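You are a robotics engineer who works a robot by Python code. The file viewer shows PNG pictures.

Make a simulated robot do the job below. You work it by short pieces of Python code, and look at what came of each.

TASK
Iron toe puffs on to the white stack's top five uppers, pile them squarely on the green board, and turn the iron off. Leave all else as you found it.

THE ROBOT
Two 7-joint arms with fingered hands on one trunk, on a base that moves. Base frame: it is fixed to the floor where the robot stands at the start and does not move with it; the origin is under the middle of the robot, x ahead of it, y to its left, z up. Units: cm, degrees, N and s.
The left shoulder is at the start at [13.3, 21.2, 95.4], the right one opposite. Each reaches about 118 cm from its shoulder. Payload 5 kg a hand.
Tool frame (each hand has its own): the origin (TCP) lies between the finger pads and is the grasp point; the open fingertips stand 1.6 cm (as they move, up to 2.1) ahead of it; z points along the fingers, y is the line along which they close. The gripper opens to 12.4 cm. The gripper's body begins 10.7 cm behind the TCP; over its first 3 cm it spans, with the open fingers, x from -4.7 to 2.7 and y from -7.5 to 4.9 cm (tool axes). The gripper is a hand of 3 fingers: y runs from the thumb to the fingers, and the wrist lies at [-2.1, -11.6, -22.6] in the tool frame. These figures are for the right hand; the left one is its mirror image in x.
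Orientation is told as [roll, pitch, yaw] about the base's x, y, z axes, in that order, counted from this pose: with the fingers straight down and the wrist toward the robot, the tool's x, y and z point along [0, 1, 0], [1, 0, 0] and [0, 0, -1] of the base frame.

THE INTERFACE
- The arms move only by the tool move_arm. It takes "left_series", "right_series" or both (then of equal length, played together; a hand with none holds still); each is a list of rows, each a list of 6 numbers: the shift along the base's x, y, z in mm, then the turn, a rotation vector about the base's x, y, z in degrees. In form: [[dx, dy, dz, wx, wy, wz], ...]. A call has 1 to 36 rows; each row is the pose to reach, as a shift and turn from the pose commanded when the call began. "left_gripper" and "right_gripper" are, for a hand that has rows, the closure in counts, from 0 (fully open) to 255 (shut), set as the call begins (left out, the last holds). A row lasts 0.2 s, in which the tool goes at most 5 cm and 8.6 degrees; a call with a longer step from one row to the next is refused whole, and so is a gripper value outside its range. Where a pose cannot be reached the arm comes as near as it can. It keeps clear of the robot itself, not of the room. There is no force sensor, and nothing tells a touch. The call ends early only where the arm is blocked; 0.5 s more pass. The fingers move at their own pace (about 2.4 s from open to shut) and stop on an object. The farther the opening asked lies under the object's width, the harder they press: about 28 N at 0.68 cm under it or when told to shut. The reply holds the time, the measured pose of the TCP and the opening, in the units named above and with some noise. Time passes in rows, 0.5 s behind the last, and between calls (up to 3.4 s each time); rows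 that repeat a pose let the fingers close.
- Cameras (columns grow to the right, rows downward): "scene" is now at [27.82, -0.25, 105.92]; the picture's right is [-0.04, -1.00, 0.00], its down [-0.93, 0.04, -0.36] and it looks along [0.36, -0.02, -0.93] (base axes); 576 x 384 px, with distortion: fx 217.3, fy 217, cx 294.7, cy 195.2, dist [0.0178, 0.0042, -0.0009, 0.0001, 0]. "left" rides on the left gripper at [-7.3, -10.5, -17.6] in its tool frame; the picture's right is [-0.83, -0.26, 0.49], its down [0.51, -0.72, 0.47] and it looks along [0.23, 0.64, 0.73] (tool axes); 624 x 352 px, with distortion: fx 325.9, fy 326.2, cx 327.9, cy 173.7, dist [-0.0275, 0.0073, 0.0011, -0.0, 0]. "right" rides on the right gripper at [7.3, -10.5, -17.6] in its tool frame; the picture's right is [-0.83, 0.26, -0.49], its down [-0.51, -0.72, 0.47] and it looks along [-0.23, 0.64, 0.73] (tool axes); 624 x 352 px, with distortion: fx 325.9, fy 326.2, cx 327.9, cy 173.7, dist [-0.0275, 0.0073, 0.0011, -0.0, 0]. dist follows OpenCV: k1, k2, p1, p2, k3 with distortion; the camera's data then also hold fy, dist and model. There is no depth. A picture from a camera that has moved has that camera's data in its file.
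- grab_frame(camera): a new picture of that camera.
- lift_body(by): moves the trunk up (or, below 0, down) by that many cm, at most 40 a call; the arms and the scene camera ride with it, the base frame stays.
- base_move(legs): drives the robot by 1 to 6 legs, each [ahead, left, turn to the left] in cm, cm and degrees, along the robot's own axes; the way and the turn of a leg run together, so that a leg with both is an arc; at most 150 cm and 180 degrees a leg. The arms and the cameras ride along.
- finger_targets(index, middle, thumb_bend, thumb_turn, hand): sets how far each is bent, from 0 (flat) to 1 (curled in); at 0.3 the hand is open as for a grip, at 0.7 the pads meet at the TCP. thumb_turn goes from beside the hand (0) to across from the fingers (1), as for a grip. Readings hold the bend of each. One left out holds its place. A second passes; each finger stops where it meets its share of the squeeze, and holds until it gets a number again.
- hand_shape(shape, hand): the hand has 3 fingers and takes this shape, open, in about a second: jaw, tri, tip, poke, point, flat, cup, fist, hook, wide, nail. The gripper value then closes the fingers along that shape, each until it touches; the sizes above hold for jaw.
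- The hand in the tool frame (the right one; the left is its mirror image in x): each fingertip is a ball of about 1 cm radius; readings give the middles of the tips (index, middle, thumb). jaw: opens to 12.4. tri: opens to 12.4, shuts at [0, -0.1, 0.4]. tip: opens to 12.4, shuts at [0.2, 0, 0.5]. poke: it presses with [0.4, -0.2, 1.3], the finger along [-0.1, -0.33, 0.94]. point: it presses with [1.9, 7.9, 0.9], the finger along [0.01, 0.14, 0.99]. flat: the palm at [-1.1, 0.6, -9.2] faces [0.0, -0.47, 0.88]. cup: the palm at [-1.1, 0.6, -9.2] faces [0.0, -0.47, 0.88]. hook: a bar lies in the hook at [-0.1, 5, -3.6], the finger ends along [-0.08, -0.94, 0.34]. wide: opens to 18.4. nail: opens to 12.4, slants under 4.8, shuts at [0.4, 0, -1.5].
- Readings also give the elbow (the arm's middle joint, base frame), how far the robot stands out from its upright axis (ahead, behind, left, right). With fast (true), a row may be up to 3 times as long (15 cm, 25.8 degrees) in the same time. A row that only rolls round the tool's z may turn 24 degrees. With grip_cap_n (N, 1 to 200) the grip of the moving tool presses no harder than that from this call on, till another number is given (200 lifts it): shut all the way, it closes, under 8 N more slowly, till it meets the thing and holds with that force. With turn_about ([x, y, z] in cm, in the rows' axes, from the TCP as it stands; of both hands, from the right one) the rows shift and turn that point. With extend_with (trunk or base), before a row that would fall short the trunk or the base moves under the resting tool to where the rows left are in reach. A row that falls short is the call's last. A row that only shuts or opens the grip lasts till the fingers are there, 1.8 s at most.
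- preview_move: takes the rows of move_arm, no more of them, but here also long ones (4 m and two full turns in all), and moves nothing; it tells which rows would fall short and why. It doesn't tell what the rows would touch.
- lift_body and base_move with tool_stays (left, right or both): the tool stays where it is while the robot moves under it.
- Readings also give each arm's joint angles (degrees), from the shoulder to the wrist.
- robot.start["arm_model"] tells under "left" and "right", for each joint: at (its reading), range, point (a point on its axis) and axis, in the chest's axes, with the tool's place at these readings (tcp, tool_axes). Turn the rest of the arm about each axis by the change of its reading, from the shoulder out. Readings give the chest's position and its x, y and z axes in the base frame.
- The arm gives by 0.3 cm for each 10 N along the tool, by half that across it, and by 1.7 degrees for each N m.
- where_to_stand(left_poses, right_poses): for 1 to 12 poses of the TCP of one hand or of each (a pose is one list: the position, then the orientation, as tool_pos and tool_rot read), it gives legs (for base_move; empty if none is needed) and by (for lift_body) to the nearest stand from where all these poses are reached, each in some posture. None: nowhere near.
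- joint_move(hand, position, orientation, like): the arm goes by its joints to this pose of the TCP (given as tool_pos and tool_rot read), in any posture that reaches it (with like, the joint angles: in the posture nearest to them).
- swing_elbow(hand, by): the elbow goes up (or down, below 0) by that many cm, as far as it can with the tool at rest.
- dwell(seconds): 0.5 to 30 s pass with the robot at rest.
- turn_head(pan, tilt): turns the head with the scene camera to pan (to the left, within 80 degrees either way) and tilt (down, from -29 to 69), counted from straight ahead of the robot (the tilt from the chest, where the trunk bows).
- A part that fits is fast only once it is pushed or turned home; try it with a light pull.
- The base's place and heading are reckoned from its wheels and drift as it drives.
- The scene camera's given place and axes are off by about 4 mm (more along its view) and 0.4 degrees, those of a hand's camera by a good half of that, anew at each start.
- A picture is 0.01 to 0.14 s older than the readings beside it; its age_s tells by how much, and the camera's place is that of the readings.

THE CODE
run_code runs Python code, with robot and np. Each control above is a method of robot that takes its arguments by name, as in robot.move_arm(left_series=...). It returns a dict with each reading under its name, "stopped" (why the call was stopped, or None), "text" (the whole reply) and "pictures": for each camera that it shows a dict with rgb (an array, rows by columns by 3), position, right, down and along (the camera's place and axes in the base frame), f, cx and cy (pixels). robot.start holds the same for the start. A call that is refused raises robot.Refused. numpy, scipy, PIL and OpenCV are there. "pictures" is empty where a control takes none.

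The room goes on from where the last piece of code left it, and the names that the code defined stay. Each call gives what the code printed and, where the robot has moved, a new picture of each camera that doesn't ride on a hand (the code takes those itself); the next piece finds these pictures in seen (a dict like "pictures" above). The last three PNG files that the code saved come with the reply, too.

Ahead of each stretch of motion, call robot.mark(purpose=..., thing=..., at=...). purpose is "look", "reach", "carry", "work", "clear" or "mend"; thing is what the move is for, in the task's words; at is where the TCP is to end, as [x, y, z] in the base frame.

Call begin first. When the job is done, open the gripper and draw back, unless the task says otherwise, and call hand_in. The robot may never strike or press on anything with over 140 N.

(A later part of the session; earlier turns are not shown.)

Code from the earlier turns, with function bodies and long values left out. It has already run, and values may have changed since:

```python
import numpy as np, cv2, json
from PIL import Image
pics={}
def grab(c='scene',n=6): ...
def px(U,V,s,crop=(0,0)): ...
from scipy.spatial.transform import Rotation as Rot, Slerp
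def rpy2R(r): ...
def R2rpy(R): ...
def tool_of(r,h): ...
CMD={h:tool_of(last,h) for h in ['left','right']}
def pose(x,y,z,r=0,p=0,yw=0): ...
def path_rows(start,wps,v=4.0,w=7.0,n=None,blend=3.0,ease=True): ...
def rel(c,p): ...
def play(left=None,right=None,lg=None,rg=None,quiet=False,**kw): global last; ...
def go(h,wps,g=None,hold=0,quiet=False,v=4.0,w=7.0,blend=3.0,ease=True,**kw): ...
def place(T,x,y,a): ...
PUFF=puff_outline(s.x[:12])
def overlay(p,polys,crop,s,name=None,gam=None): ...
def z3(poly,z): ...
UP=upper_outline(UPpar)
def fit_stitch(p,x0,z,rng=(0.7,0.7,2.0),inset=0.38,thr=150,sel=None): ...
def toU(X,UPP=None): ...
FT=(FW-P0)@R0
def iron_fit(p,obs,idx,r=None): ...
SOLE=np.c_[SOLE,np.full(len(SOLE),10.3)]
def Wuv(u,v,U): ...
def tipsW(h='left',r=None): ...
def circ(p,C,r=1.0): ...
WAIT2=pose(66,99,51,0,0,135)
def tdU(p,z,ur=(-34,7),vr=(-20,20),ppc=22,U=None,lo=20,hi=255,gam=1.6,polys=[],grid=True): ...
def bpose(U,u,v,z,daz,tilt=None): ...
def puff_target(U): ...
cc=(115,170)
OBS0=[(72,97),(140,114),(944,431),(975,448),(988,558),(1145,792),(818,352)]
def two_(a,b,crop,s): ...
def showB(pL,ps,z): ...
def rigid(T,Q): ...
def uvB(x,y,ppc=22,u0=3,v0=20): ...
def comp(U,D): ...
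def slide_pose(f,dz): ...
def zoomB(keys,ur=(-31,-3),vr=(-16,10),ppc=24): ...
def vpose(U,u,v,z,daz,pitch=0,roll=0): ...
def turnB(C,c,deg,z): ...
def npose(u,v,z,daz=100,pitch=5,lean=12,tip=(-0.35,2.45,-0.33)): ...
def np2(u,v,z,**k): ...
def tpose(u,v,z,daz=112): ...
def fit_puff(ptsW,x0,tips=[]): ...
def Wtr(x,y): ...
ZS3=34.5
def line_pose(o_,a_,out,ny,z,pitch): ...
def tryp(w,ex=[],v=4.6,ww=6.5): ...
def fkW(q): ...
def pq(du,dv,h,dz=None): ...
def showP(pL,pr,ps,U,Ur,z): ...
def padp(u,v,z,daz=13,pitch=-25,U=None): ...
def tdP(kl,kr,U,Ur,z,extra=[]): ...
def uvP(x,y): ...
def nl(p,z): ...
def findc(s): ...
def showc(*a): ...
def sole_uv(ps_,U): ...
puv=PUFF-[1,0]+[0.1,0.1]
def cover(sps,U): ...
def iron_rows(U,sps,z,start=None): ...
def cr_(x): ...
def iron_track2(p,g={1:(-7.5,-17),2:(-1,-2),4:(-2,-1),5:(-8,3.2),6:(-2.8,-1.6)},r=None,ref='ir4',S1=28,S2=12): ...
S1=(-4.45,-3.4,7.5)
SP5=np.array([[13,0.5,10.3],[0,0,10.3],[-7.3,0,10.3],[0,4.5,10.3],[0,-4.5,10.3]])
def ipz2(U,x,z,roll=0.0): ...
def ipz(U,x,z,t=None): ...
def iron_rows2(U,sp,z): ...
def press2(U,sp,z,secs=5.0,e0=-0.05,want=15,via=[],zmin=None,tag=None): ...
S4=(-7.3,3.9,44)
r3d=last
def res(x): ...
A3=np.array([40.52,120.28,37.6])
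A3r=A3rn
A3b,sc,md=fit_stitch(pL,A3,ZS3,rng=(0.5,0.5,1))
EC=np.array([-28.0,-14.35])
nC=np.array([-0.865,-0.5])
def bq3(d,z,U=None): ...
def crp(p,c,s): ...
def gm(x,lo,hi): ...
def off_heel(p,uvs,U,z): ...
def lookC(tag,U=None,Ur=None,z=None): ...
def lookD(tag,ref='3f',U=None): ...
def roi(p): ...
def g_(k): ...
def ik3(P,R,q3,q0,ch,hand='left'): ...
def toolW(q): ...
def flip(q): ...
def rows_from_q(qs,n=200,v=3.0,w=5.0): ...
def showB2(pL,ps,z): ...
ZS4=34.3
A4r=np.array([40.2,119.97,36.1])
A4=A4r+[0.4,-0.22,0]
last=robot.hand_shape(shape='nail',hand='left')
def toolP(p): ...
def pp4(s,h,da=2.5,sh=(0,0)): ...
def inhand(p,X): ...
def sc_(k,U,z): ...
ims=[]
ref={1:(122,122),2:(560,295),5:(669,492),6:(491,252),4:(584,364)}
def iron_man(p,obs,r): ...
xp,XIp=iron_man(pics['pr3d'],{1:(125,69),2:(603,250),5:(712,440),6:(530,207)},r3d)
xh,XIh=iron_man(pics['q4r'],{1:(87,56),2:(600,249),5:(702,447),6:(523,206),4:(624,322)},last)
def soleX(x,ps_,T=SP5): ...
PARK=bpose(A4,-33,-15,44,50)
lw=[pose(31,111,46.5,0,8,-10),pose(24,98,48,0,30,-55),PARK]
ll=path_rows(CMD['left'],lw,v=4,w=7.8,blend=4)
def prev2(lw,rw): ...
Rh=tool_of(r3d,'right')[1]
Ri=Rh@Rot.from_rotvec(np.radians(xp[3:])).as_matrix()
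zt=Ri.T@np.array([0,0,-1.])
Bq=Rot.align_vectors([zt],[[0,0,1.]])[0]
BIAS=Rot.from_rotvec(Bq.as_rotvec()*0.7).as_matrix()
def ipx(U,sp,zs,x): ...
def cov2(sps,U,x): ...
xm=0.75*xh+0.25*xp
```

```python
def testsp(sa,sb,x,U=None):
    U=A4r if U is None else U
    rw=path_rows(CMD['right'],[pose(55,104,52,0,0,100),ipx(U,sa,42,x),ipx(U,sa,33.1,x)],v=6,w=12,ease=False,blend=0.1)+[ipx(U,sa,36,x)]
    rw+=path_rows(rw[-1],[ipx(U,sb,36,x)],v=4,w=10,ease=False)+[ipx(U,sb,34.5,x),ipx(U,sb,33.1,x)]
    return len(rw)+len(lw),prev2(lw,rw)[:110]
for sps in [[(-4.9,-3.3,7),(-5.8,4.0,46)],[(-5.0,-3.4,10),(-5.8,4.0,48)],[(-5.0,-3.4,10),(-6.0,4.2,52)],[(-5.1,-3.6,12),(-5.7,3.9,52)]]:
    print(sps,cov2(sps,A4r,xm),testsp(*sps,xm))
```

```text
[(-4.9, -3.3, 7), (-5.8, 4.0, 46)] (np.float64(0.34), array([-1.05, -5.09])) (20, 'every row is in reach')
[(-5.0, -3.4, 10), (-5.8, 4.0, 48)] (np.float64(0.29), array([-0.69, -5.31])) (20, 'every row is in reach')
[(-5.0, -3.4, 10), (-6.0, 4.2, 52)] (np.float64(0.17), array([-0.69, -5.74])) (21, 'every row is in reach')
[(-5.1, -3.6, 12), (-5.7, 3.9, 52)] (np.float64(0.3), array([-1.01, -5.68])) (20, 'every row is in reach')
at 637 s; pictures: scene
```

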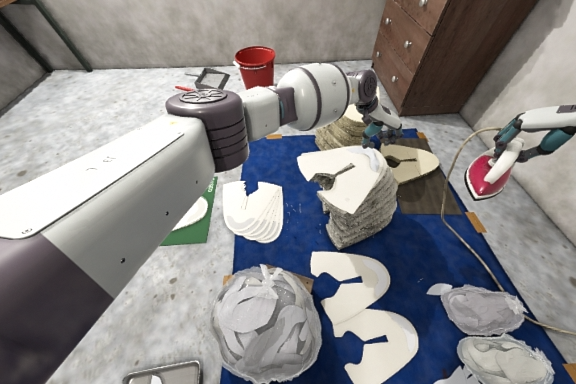

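```python
import itertools
SU={}
def sole_poly(sp):
    a=np.radians(sp[2]); nose=np.array([-np.sin(a),np.cos(a)]); lat=np.array([np.cos(a),np.sin(a)])
    return (np.array(sp[:2])+SOLE[:,:1]*nose+SOLE[:,1:2]*lat).astype(np.float32)
pv=puv[::3]
def dist(sp): 
    S=sole_poly(sp)*100; return np.array([cv2.pointPolygonTest(S,(float(a*100),float(b*100)),True)/100 for a,b in pv])
G1=[(u,v,a) for u in np.arange(-5.8,-4.1,0.3) for v in np.arange(-4.6,-1.9,0.4) for a in (6,9,12)]
G2=[(u,v,a) for u in np.arange(-6.6,-4.4,0.3) for v in np.arange(2.8,4.9,0.4) for a in (45,48)]
D1=np.array([dist(s) for s in G1]); D2=np.array([dist(s) for s in G2])
M=np.maximum(D1[:,None],D2[None]).min(2); o=np.dstack(np.unravel_index(np.argsort(-M.ravel()),M.shape))[0][:12]
for i,j in o: print(np.round(G1[i],1),np.round(G2[j],1),round(M[i,j],2))
d=np.maximum(dist((-4.9,-3.3,7)),dist((-5.8,4,46))); print(np.round(pv[np.argsort(d)[:4]],1),np.sort(d)[:4])
```

```text
[-5.2 -2.2  6. ] [-4.5  2.8 48. ] 1.4
[-5.5 -3.   9. ] [-4.5  2.8 48. ] 1.38
[-5.5 -2.2  6. ] [-4.5  2.8 48. ] 1.38
[-5.2 -4.2  6. ] [-4.5  2.8 48. ] 1.38
[-5.2 -3.8  9. ] [-4.5  2.8 48. ] 1.38
[-5.5 -3.  12. ] [-4.5  2.8 48. ] 1.38
[-5.2 -2.6  6. ] [-4.5  2.8 48. ] 1.38
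[-5.2 -3.   6. ] [-4.5  2.8 48. ] 1.38
[-5.2 -3.4  9. ] [-4.5  2.8 48. ] 1.38
[-5.5 -2.6  6. ] [-4.5  2.8 48. ] 1.38
[-5.2 -4.6  6. ] [-4.5  2.8 48. ] 1.38
[-5.2 -4.2  9. ] [-4.5  2.8 48. ] 1.38
[[-1.1 -1.3]
 [-1.  -1. ]
 [-1.2 -1.7]
 [-0.9 -0.6]] [0.34 0.49 0.53 0.73]
at 637 s; pictures: none, as the robot has not moved
```

```python
T1=(-4.75,-3.2,8); T2=(-5.7,3.9,47); print(cov2([T1,T2],A4r,xm),testsp(T1,T2,xm))
ll=path_rows(CMD['left'],lw,v=4,w=7.8,blend=4)
rr=path_rows(CMD['right'],[pose(55,104,52,0,0,100),ipx(A4r,T1,42.5,xm),ipx(A4r,T1,37.6,xm)],v=3,w=6.5,blend=2.5)
print(len(ll),len(rr))
rr=[CMD['right']]*max(2,len(ll)-len(rr)+2)+rr
N=max(len(ll),len(rr)); ll2=ll+[ll[-1]]*(N-len(ll)); rr2=rr+[rr[-1]]*(N-len(rr))
t=robot.preview_move(left_series=[rel(CMD['left'],p) for p in ll2],right_series=[rel(CMD['right'],p) for p in rr2])['text']; print(t[:200])
print([round(float(np.linalg.norm(a[0]-b[0])),0) for a,b in zip(ll2,rr2)])
assert t.startswith('every')
robot.mark(purpose='carry',thing='iron (to toe puff 4)',at=[float(v) for v in np.round(ipx(A4r,T1,34,xm)[0],1)])
play(left=ll,right=rr); rh4=last
print(last['right_fingertips'],last['right_elbow'],last['left_elbow'])
pL=grab('left',6); pics['i4a']=pL; pr=grab('right',4); pics['ri4a']=pr
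def irc(k,g=1.0): return np.clip(np.array(Image.fromarray(pics[k]['rgb']).crop((100,150,400,352)).resize((900,606),Image.BICUBIC)).astype(float)*g,0,255).astype(np.uint8)
Image.fromarray(np.hstack([irc('ri4a'),irc('q4r',1.2)])).save('a.png')
overlay(pL,[(z3(place(UP,*A4),ZS4),(0,0,255)),(z3(place(PUFF,*puff_target(A4)),ZS4+0.1),(255,0,0))],(0,0,624,352),2,'b.png',gam=1.2)
```

```text
(np.float64(0.49), array([-1.  , -5.19])) (20, 'every row is in reach')
17 18
every row is in reach
left fingertips at the last pose, as now bent (base frame): [[20.7, 86.7, 44.9], [22.4, 85.5, 50.1], [21.1, 90.2, 49.2]]
right fingertips at the last pose, as now bent (base fram
[34.0, 35.0, 35.0, 34.0, 33.0, 31.0, 30.0, 29.0, 29.0, 28.0, 28.0, 28.0, 28.0, 28.0, 29.0, 30.0, 30.0, 30.0, 30.0, 30.0]
left [21.33, 89.54, 46.12] [0.0, 50.0, -93.8] w 3.49 q [141.3, 15.8, -112.1, 117.6, -110.1, 73.1, 107.2] cmd-err [-0.04 -0.03 -0.07]
right [37.93, 114.06, 45.53] [-8.9, 1.1, 40.2] w 0.85 q [-46.6, 145.9, 77.9, 85.7, 53.1, -89.5, 99.3] cmd-err [-0.02 -0.08 -0.01]
t 641.7 base [8.23, 22.49, 85.6] chest [9.48, 37.59, 84.89] stopped None
[[0.91, 0.8, 0.14], [-1.54, 0.56, 0.2], [0.03, -0.88, 0.11]] [57.84, 76.66, 79.65] [-17.82, 88.32, 85.39]
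at 642 s; pictures: scene, a.png, b.png
```

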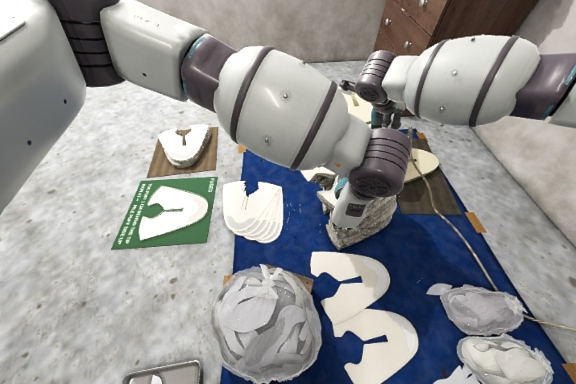

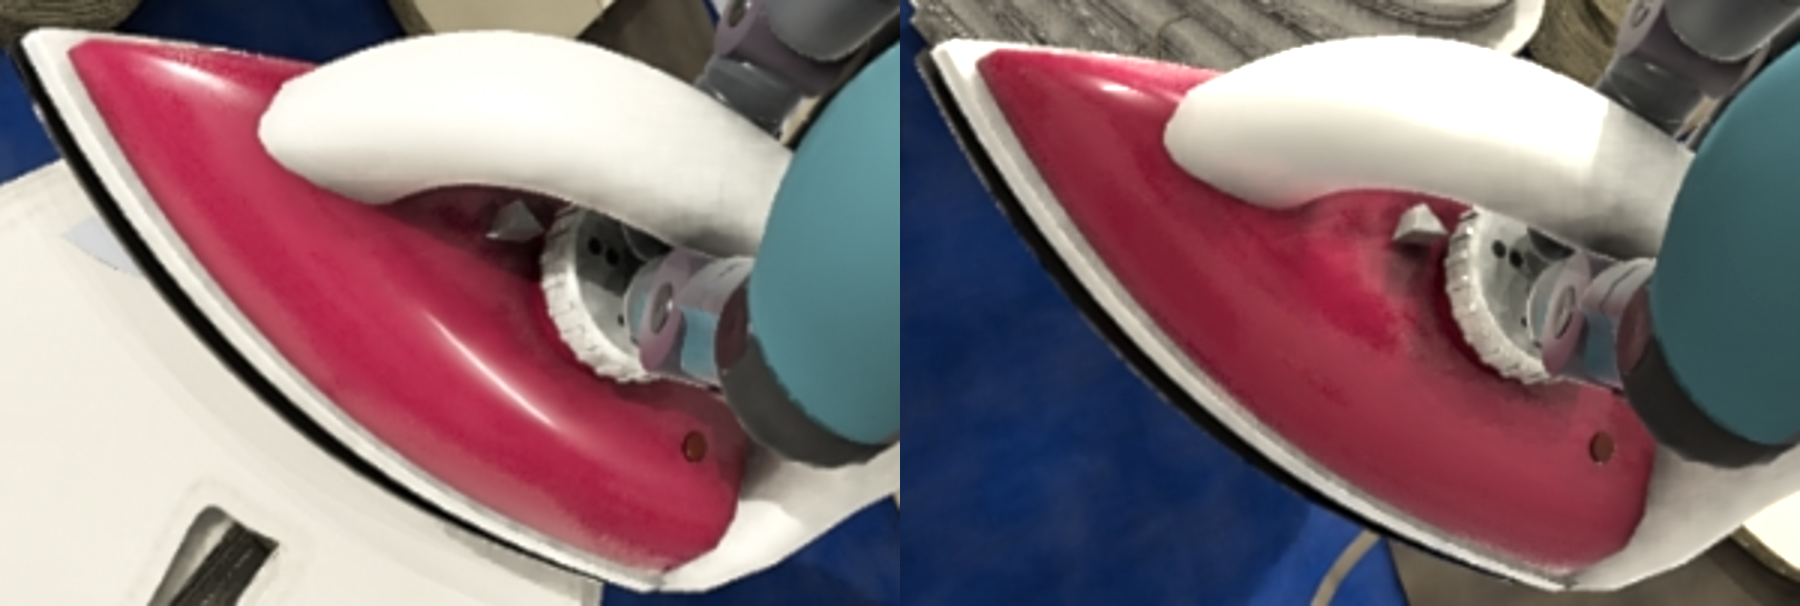

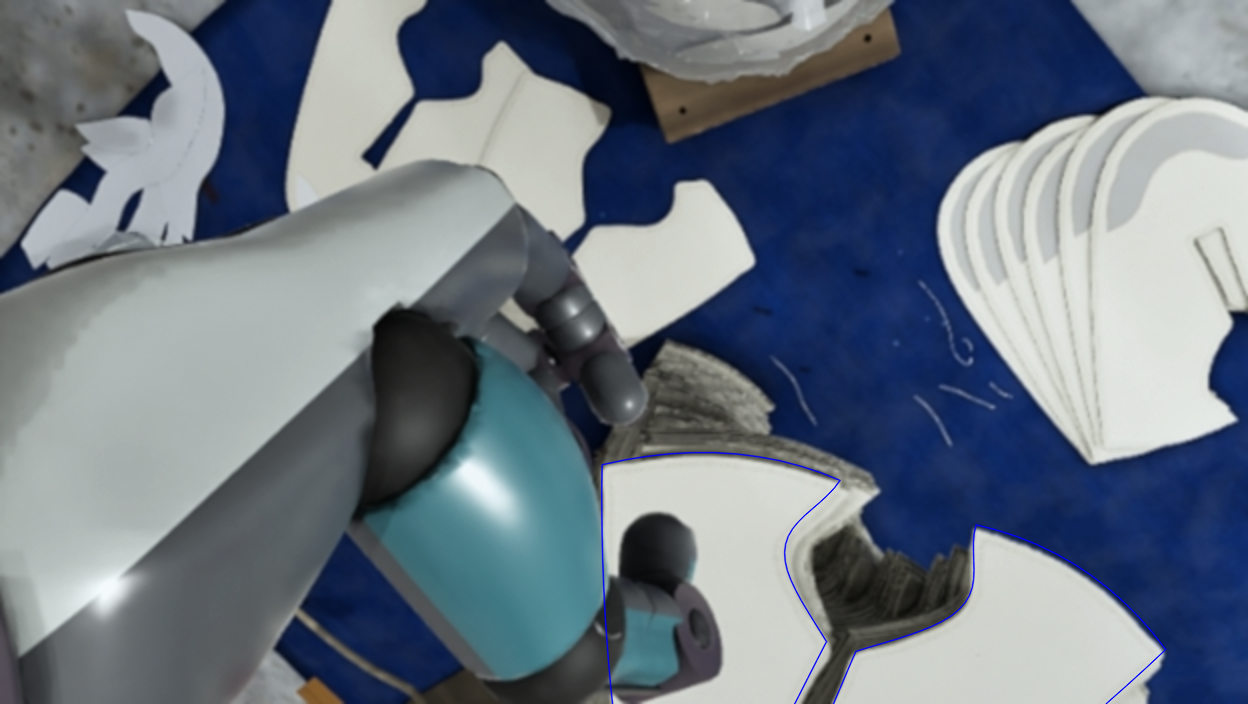

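```python
xh,XIh=iron_man(pics['ri4a'],{1:(79,47),2:(595,245),5:(694,446),6:(519,200),4:(620,320)},rh4); print(np.round([toU(q,A4r) for q in XIh(SP5)],2))
xm=0.72*xh+0.28*xp
def press3(U,sp,z,x,secs=5.0,e0=-0.03,want=14,via=[],zmin=None):
    zmin=z-1.0 if zmin is None else zmin
    rows=path_rows(CMD['right'],via+[ipx(U,sp,z+1.3,x)],v=2,w=6,blend=0.7)
    rows+=path_rows(rows[-1],[ipx(U,sp,z,x)],v=0.55)
    play(right=rows,quiet=True); t0=last['clock']-0.6; log=[]
    assert not last['stopped']
    while True:
        F=((tool_of(last,'right')[0]-CMD['right'][0])[2]-e0)/0.03; log.append((round(z,2),round(F),last['right_gripper_width']))
        left_=secs-(last['clock']-t0)
        if left_<0.6: break
        z2=max(zmin,z-np.clip((want-F)*0.03+0.03,-0.15,0.35))
        n=max(1,min(4,int(round((left_-0.5)/0.2))))
        play(right=[ipx(U,sp,z+(z2-z)*min(1,(k+1)/2),x) for k in range(n)],quiet=True); z=z2
        assert not last['stopped']
    print([(float(a),b,c) for a,b,c in log],'t %.1f'%(last['clock']-t0),last['right_fingertips'],last['right_joint angles'])
    return z,grab('right',1)
ex=[ipx(A4r,T1,35.3,xm),ipx(A4r,T1,33.0,xm),ipx(A4r,T1,35.8,xm)]+path_rows(ipx(A4r,T1,35.8,xm),[ipx(A4r,T2,35.8,xm)],w=8,ease=False)+[ipx(A4r,T2,34.5,xm),ipx(A4r,T2,33.0,xm)]
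t=robot.preview_move(right_series=[rel(CMD['right'],p) for p in ex])['text']; print(t[:200]); assert t.startswith('every')
robot.mark(purpose='work',thing='toe puff 4 (press with the iron)',at=[float(v) for v in np.round(ipx(A4r,T1,33.7,xm)[0],1)])
zp,pics['pr4a']=press3(A4r,T1,33.9,xm); r4a=last
Image.fromarray(np.hstack([irc('ri4a'),irc('pr4a')])).save('b.png')
robot.mark(purpose='work',thing='toe puff 4 (press with the iron)',at=[float(v) for v in np.round(ipx(A4r,T2,33.7,xm)[0],1)])
zp,pics['pr4b']=press3(A4r,T2,zp+0.1,xm,via=[ipx(A4r,T1,zp+2.2,xm),ipx(A4r,T2,zp+2.3,xm)],zmin=32.9); r4b=last
robot.mark(purpose='clear',thing='iron',at=[66,99,51])
go('right',[ipx(A4r,T2,41,xm),pose(52,109,52,0,0,112),WAIT2],v=3.0,w=6,blend=2.5); print(last['right_fingertips'])
pr=grab('right',10); pics['rf4']=pr
plr=[(place(UP,*A4r),(0,0,255)),(place(PUFF,*puff_target(A4r)),(255,0,0))]
Image.fromarray(tdU(pr,ZS4+0.1,ur=(-11,3),vr=(-10,10),ppc=50,U=A4r,polys=plr,lo=120,hi=255,gam=2.5)).save('a.png')
Image.fromarray(np.vstack([np.hstack([irc('ri4a'),irc('pr4a')]),np.hstack([irc('pr4b'),irc('rf4')])])).save('b.png')
```

```text
fit [-0.06  0.46 -2.53 -0.44  9.81 -3.74] [ 0.1  0.1 -0.6  0.1 -0.3 -0.1  0.3  0.1  0.3  0. ]
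[[-6.31 10.24 37.93]
 [-5.03 -2.7  37.71]
 [-4.04 -9.93 37.59]
 [-0.58 -2.09 37.64]
 [-9.49 -3.32 37.78]]
every row is in reach
right fingertips at the last pose, as now bent (base frame): [[32.8, 120.0, 40.6], [35.1, 119.3, 41.0], [33.2, 118.2, 40.8]]
[(33.9, 11, 0.85), (33.78, 14, 0.85), (33.76, 11, 0.85), (33.64, 14, 0.85), (33.62, 12, 0.85), (33.54, 14, 0.85)] t 4.5 [[0.97, 0.64, 0.24], [-1.49, 0.44, 0.18], [0.03, -0.88, 0.11]] [-49.1, 146.8, 77.2, 84.4, 50.7, -88.2, 100.2]
[(33.64, 11, 0.86), (33.53, 15, 0.69), (33.52, 14, 0.74), (33.49, 15, 0.74), (33.49, 15, 0.74)] t 4.5 [[1.06, 0.69, 0.21], [-1.4, 0.51, 0.35], [0.09, -0.86, 0.17]] [-48.3, 146.0, 75.9, 83.7, 47.0, -63.4, 69.7]
left [21.3, 89.68, 46.15] [0.1, 50.0, -93.7] w 3.49 q [141.5, 15.9, -111.9, 117.7, -109.9, 73.2, 107.2] cmd-err [-0.07  0.11 -0.04]
right [65.87, 99.15, 51.01] [-0.1, 0.2, 135.1] w 0.75 q [-46.1, 104.3, 83.0, 87.0, 117.6, -52.3, -50.3] cmd-err [-0.13  0.15  0.01]
t 658.6 base [8.23, 22.49, 85.6] chest [9.6, 37.64, 84.8] stopped None
[[1.36, 0.51, 0.25], [-1.3, 0.61, 0.28], [0.31, -1.01, -0.01]]
at 659 s; pictures: scene, a.png, b.png
```

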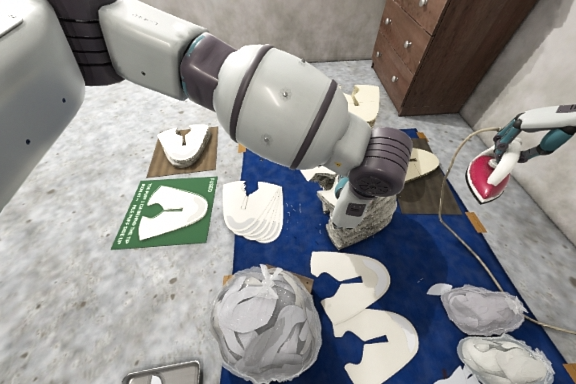

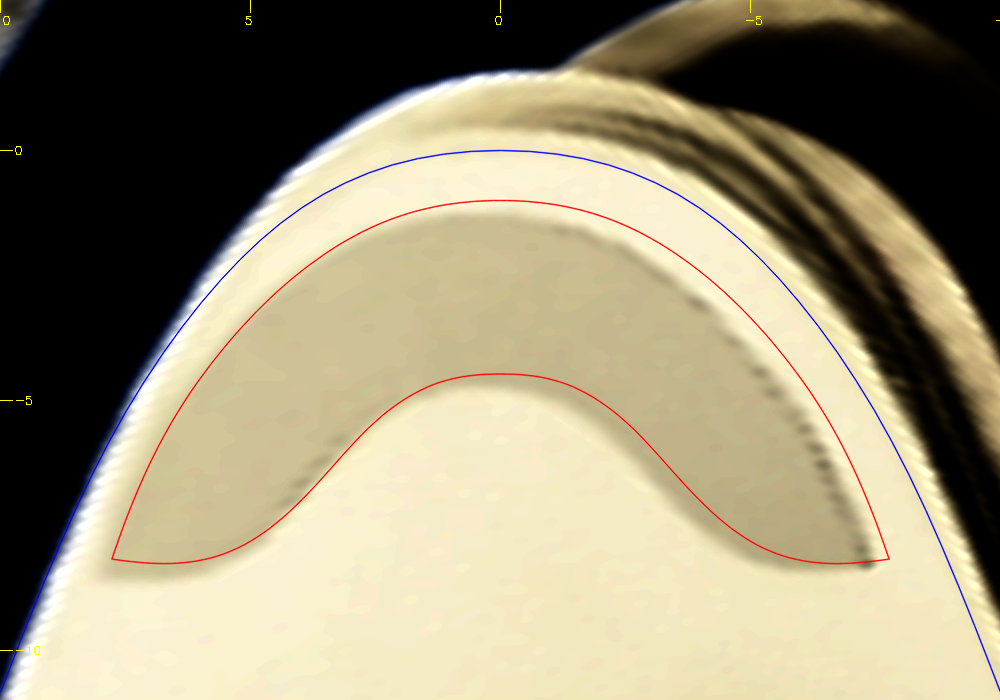

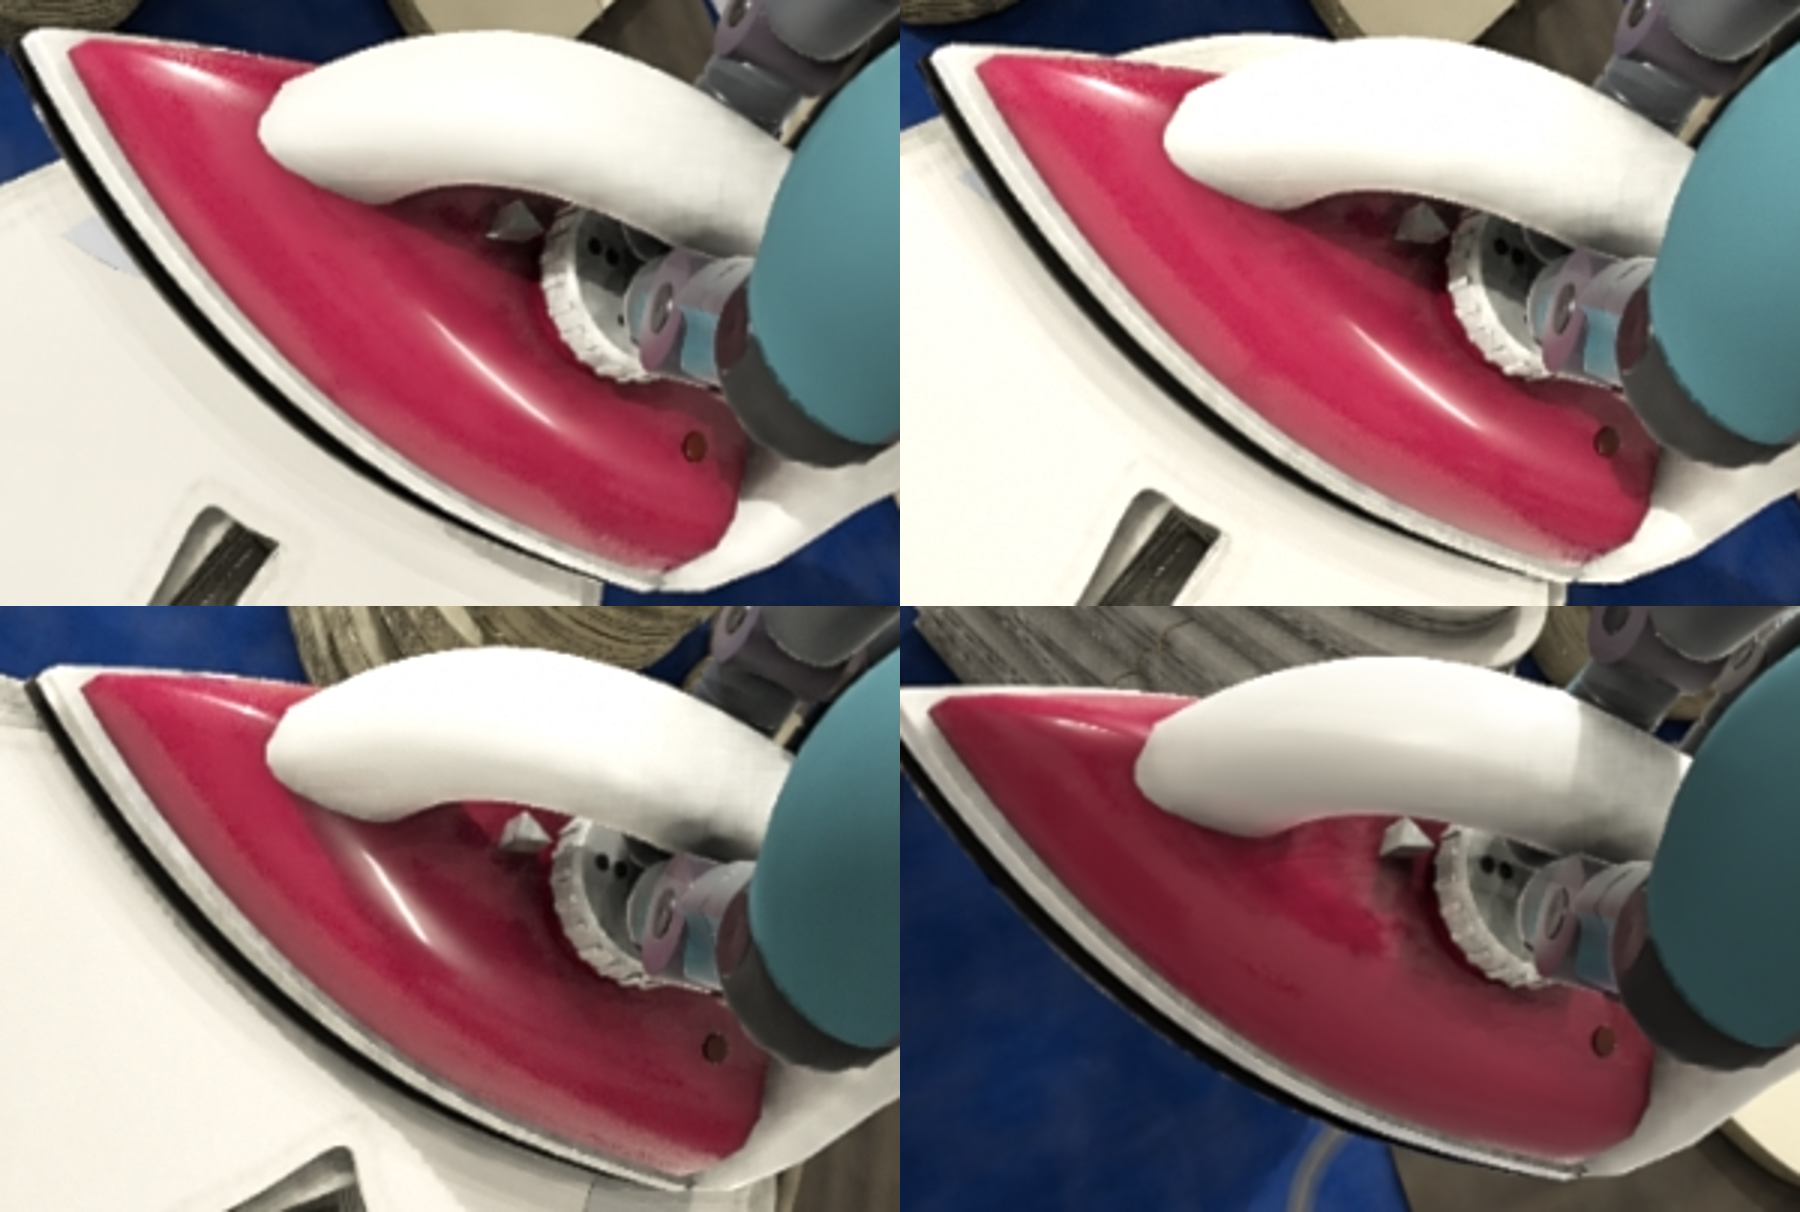

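```python
pL=grab('left',20); pics['k4']=pL; pr=grab('right',30); pics['rk4']=pr
A4n,sc,md=fit_stitch(pL,A4,ZS4,rng=(0.6,0.6,1.5)); print('left',A4n,sc,md,A4)
A4rn,sc,md=fit_stitch(pr,A4r,ZS4,rng=(0.6,0.6,1.5)); print('right',A4rn,sc,md,A4r)
Image.fromarray(np.hstack([tdU(pL,ZS4,ur=(-35,-20),vr=(-19,1),ppc=42,U=A4n,polys=[(place(UP,*A4n),(0,0,255))],lo=40,hi=240,gam=1.3),tdU(pr,ZS4,ur=(-35,-20),vr=(-19,1),ppc=42,U=A4rn,polys=[(place(UP,*A4rn),(0,0,255))],lo=40,hi=255,gam=1.3)])).save('a.png')
Image.fromarray(gm(crp(pr,(70,0,200,70),11),30,230)).save('b.png')
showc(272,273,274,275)
```

```text
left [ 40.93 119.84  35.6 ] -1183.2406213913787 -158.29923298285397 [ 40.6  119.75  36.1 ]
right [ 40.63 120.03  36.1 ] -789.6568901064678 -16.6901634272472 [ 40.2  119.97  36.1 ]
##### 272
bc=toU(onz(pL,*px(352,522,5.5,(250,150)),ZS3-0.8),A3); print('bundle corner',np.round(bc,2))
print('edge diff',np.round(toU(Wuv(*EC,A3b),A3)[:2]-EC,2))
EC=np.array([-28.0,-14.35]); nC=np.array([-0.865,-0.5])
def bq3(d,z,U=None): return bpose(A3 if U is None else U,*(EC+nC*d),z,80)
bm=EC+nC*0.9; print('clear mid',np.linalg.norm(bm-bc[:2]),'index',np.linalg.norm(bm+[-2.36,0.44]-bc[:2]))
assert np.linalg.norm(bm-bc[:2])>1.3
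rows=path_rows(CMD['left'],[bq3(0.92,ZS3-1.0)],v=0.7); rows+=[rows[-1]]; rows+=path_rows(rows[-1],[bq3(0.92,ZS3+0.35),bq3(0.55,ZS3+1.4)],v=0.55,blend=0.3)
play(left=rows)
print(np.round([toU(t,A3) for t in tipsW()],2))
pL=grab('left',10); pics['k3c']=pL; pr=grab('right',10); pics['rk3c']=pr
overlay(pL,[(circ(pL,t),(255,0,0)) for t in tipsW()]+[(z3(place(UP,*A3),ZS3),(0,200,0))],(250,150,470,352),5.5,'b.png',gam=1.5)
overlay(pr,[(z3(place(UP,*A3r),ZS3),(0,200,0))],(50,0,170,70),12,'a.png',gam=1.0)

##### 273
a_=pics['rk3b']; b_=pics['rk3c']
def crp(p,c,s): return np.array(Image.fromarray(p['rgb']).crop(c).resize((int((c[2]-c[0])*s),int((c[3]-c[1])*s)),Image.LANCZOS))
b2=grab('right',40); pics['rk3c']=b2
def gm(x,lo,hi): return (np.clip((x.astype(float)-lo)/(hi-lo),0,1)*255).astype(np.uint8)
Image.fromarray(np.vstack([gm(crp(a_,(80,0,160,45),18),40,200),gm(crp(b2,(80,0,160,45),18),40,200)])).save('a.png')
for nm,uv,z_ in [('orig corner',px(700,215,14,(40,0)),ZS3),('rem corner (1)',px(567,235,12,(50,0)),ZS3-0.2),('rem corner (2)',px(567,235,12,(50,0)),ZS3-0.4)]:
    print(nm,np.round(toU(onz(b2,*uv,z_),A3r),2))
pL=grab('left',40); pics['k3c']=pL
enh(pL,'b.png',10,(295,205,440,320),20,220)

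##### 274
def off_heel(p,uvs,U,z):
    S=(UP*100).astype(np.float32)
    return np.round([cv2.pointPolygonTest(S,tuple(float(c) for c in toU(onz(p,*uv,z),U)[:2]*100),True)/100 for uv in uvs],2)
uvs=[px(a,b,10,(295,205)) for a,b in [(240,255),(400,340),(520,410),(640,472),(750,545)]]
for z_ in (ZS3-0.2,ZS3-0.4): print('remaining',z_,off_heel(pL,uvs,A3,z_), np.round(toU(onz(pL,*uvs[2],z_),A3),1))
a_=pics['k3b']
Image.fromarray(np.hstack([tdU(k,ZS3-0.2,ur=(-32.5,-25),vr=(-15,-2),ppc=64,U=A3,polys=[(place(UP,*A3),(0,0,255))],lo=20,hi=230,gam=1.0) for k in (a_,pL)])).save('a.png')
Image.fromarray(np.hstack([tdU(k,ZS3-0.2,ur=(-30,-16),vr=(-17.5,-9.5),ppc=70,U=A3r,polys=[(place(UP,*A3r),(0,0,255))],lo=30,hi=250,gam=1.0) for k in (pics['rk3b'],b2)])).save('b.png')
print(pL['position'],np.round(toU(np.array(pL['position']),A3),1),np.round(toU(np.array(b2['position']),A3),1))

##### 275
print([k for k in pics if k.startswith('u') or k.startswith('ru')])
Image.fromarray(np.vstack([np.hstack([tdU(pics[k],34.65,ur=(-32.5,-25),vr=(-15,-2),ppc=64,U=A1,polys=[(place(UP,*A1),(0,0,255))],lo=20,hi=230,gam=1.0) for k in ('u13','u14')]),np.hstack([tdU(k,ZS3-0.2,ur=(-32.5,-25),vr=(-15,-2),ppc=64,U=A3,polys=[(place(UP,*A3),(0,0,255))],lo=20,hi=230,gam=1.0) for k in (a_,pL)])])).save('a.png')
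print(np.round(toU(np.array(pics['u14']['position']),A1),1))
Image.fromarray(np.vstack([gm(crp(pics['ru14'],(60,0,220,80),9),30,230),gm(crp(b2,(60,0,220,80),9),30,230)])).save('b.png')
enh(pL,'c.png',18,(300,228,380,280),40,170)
at 659 s; pictures: a.png, b.png
```

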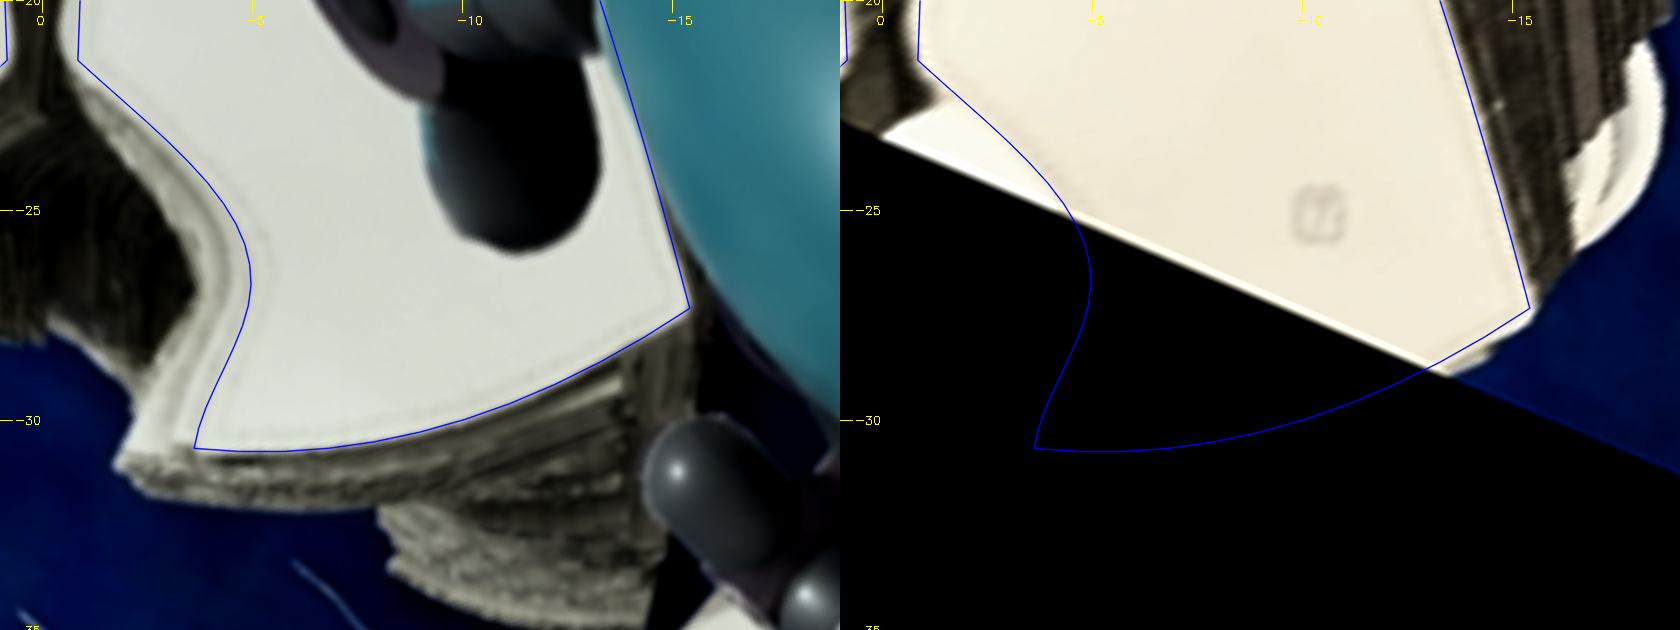

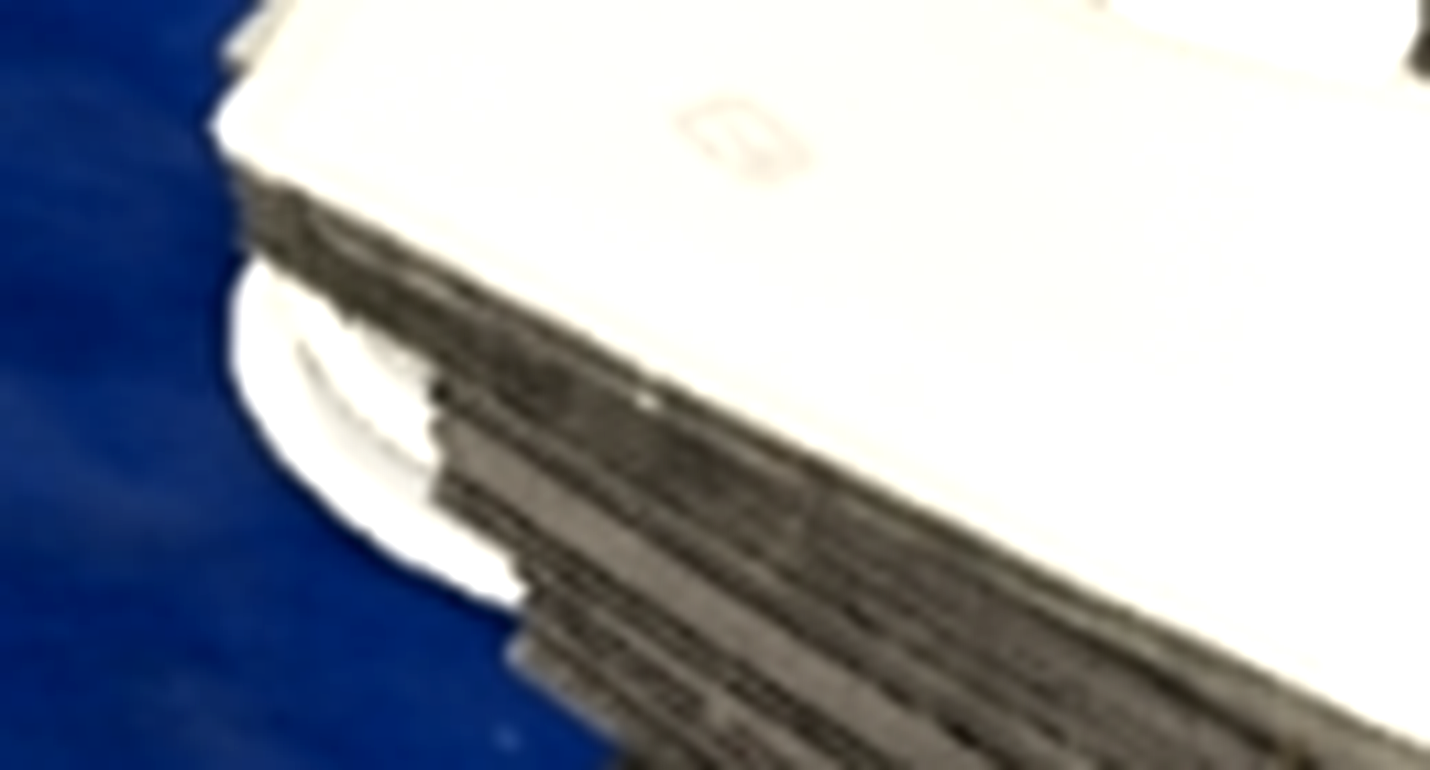

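```python
print('3:',A3b,A3,np.round(toU(Wuv(*EC,A3b),A3)[:2]-EC,2),np.round((toU(Wuv(*EC,A3b),A3)[:2]-EC)@nC,2))
A4old=A4.copy(); A4rold=A4r.copy(); A4=A4n.copy(); A4r=A4rn.copy()
print('EC new in old frame',np.round(toU(Wuv(*EC,A4r),A4rold)[:2]-EC,2),np.round(toU(Wuv(*EC,A4),A4old)[:2]-EC,2))
pre=bpose(A4,*(EC+nC*2.1),ZS4-1.15,80)
wps=[bpose(A4,-32,-18,38,72),pre]
rows=path_rows(CMD['left'],wps,v=2.4,w=5,blend=2.0)
t=robot.preview_move(left_series=[rel(CMD['left'],p) for p in rows])['text']; print(len(rows),t[:200]); assert t.startswith('every')
robot.mark(purpose='reach',thing='upper 4',at=[float(v) for v in np.round(bpose(A4,-6.8,-5.5,ZS4+1.75,95)[0],1)])
last=robot.hand_shape(shape='jaw',hand='left')
play(left=rows,lg=193)
print(last['left_fingertips'],np.round([toU(t,A4) for t in tipsW()],2))
pL=grab('left',20); pics['k4b']=pL; pr=grab('right',20); pics['rk4b']=pr
A4b,sc,md=fit_stitch(pL,A4,ZS4,rng=(0.5,0.5,1)); print(A4b,sc,md,np.round(toU(Wuv(*EC,A4b),A4)[:2]-EC,2))
overlay(pL,[(circ(pL,t),(255,0,0)) for t in tipsW()]+[(z3(place(UP,*A4),ZS4),(0,200,0))],(250,150,470,352),5.5,'b.png',gam=1.5)
overlay(pr,[(circ(pr,t),(255,0,0)) for t in tipsW()]+[(z3(place(UP,*A4r),ZS4),(0,200,0))],(40,0,140,60),14,'a.png',gam=1.0)
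overlay(pics['k3b'],[(z3(place(UP,*A3),ZS3),(0,200,0))],(250,150,470,352),5.5,'c.png',gam=1.5)
```

```text
3: [ 40.51 120.49  38.25] [ 40.52 120.28  37.6 ] [ 0.28 -0.14] -0.17
EC new in old frame [ 0.38 -0.2 ] [0.19 0.12]
9 every row is in reach
left fingertips at the last pose, as now bent (base frame): [[24.6, 87.7, 34.0], [26.6, 87.5, 39.3], [23.2, 90.9, 38.4]]
left [23.64, 90.52, 35.19] [-0.4, 50.2, -64.5] w 3.02 q [130.4, 6.9, -113.6, 101.1, -112.9, 76.4, 131.6] cmd-err [-0.1   0.05 -0.15]
right [65.89, 99.16, 51.0] [0.0, 0.3, 135.0] w 0.71 q [-48.7, 104.4, 86.0, 86.8, 116.7, -52.8, -49.9] cmd-err [-0.11  0.16  0.  ]
t 662.3 base [8.23, 22.49, 85.6] chest [9.52, 37.59, 84.83] stopped None
[[-0.82, 2.39, 0.48], [1.56, 2.51, 0.5], [0.01, -2.59, 0.33]] [[-32.14 -14.77  33.05]
 [-29.81 -15.24  32.93]
 [-30.78 -11.89  36.97]]
[ 40.8  119.81  35.8 ] -285.74931178885254 -50.05547838825848 [-0.07 -0.04]
at 662 s; pictures: scene, b.png, a.png, c.png
```

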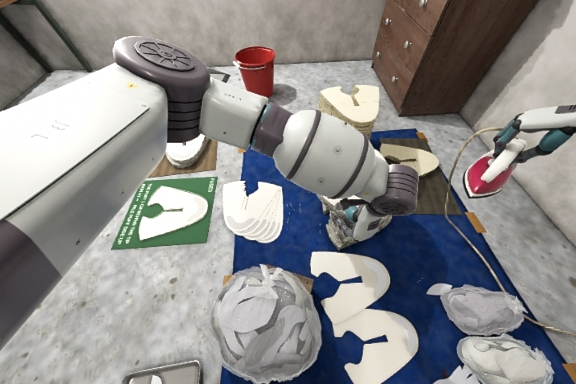

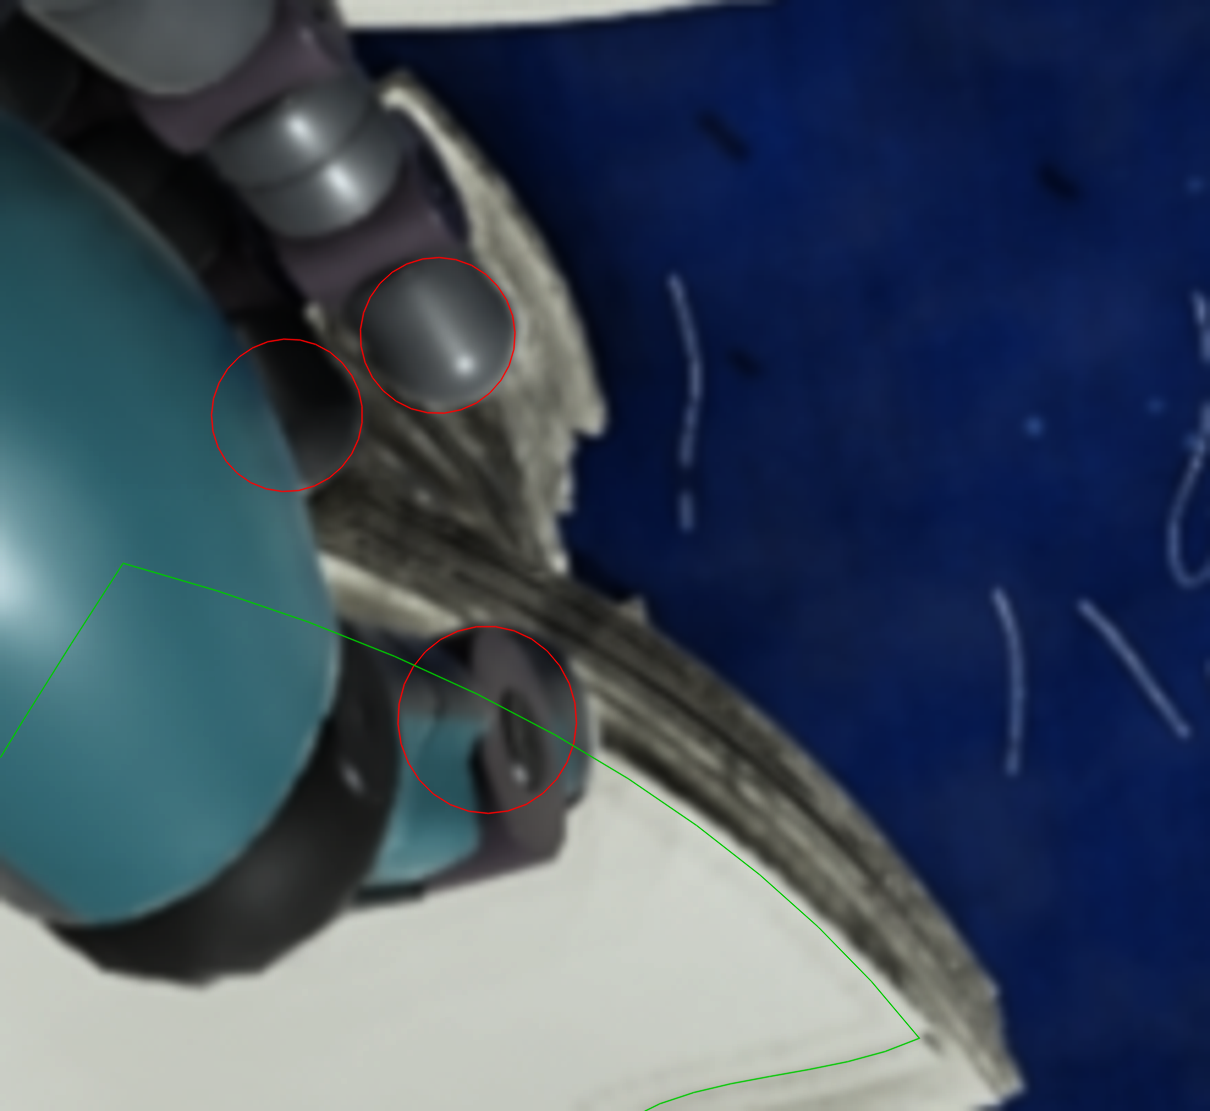

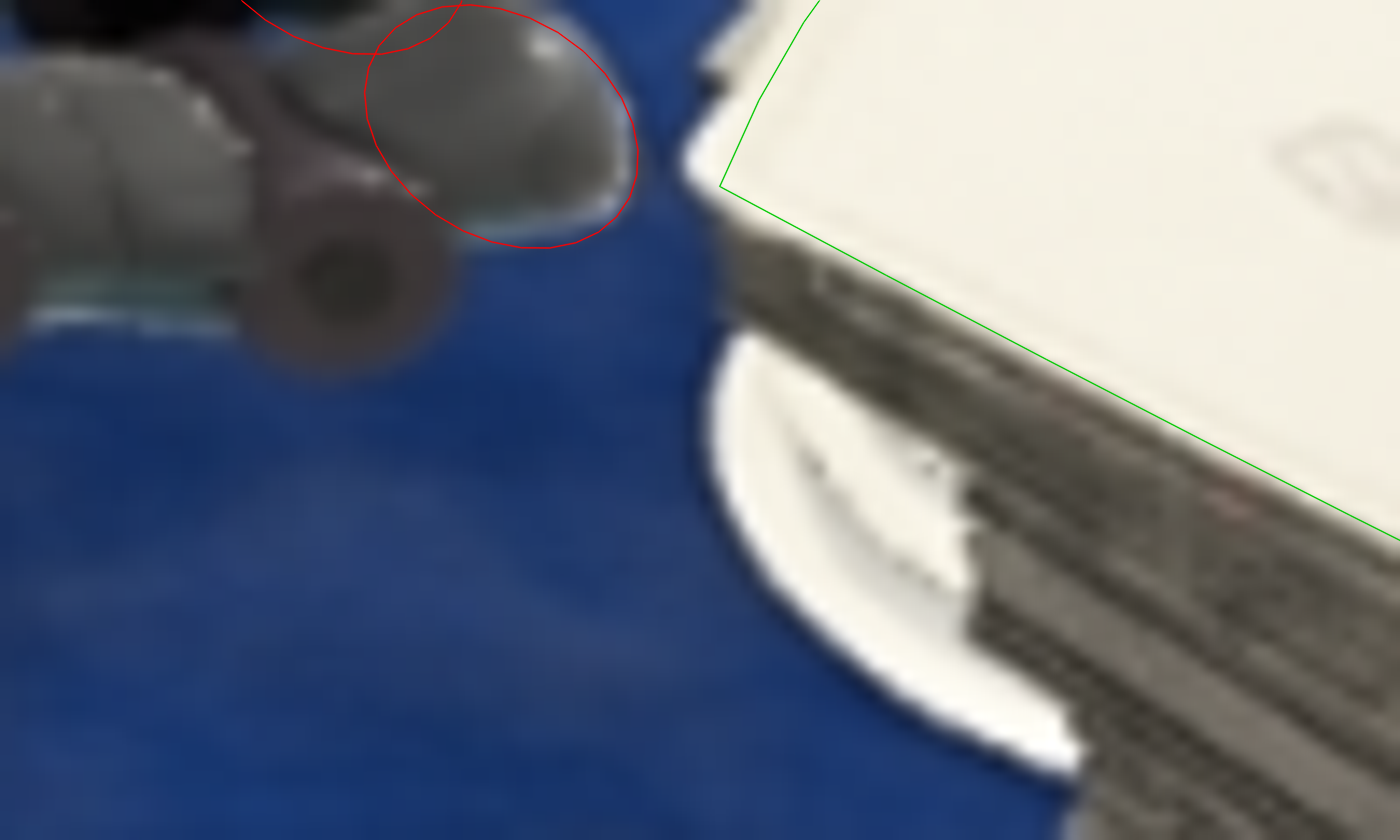

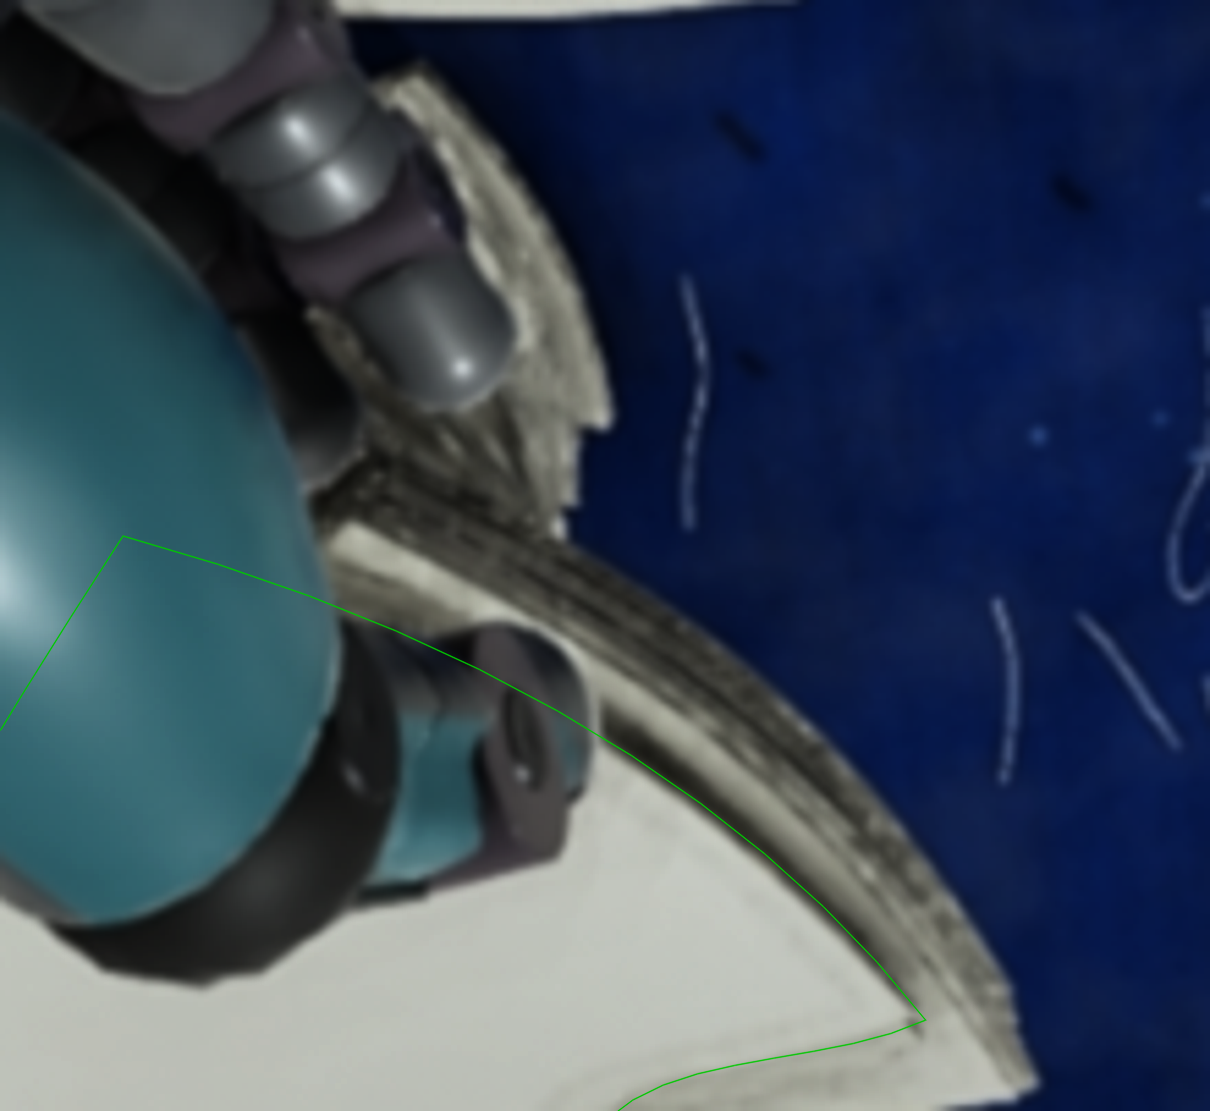

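```python
bc=toU(Wuv(-29.4,-13.45,A3),A4)[:2]; print('bundle corner',np.round(bc,2))
E4=EC+np.array([0.1,-0.17])
def bq4(d,z): return bpose(A4,*(E4+nC*d),z,80)
bm=E4+nC*1.22; print('clear mid',np.linalg.norm(bm-bc),'index',np.linalg.norm(bm+[-2.36,0.44]-bc))
assert np.linalg.norm(bm-bc)>1.4
rows=path_rows(CMD['left'],[bq4(1.22,ZS4-1.0)],v=0.7); rows+=[rows[-1]]; rows+=path_rows(rows[-1],[bq4(1.22,ZS4+0.35),bq4(0.8,ZS4+1.3)],v=0.55,blend=0.3)
play(left=rows)
lookC('4c',A4,A4r,ZS4)
Image.fromarray(np.vstack([gm(crp(pics[k],(70,0,200,60),10),30,230) for k in ('rk4b','rk4c')])).save('a.png')
```

```text
bundle corner [-28.99 -13.87]
clear mid 1.2637534568717634 index 2.4684812288412132
Traceback (most recent call last):
  File "code341", line 5, in <module>
    assert np.linalg.norm(bm-bc)>1.4
           ^^^^^^^^^^^^^^^^^^^^^^^^^
AssertionError
at 662 s; pictures: none, as the robot has not moved
```

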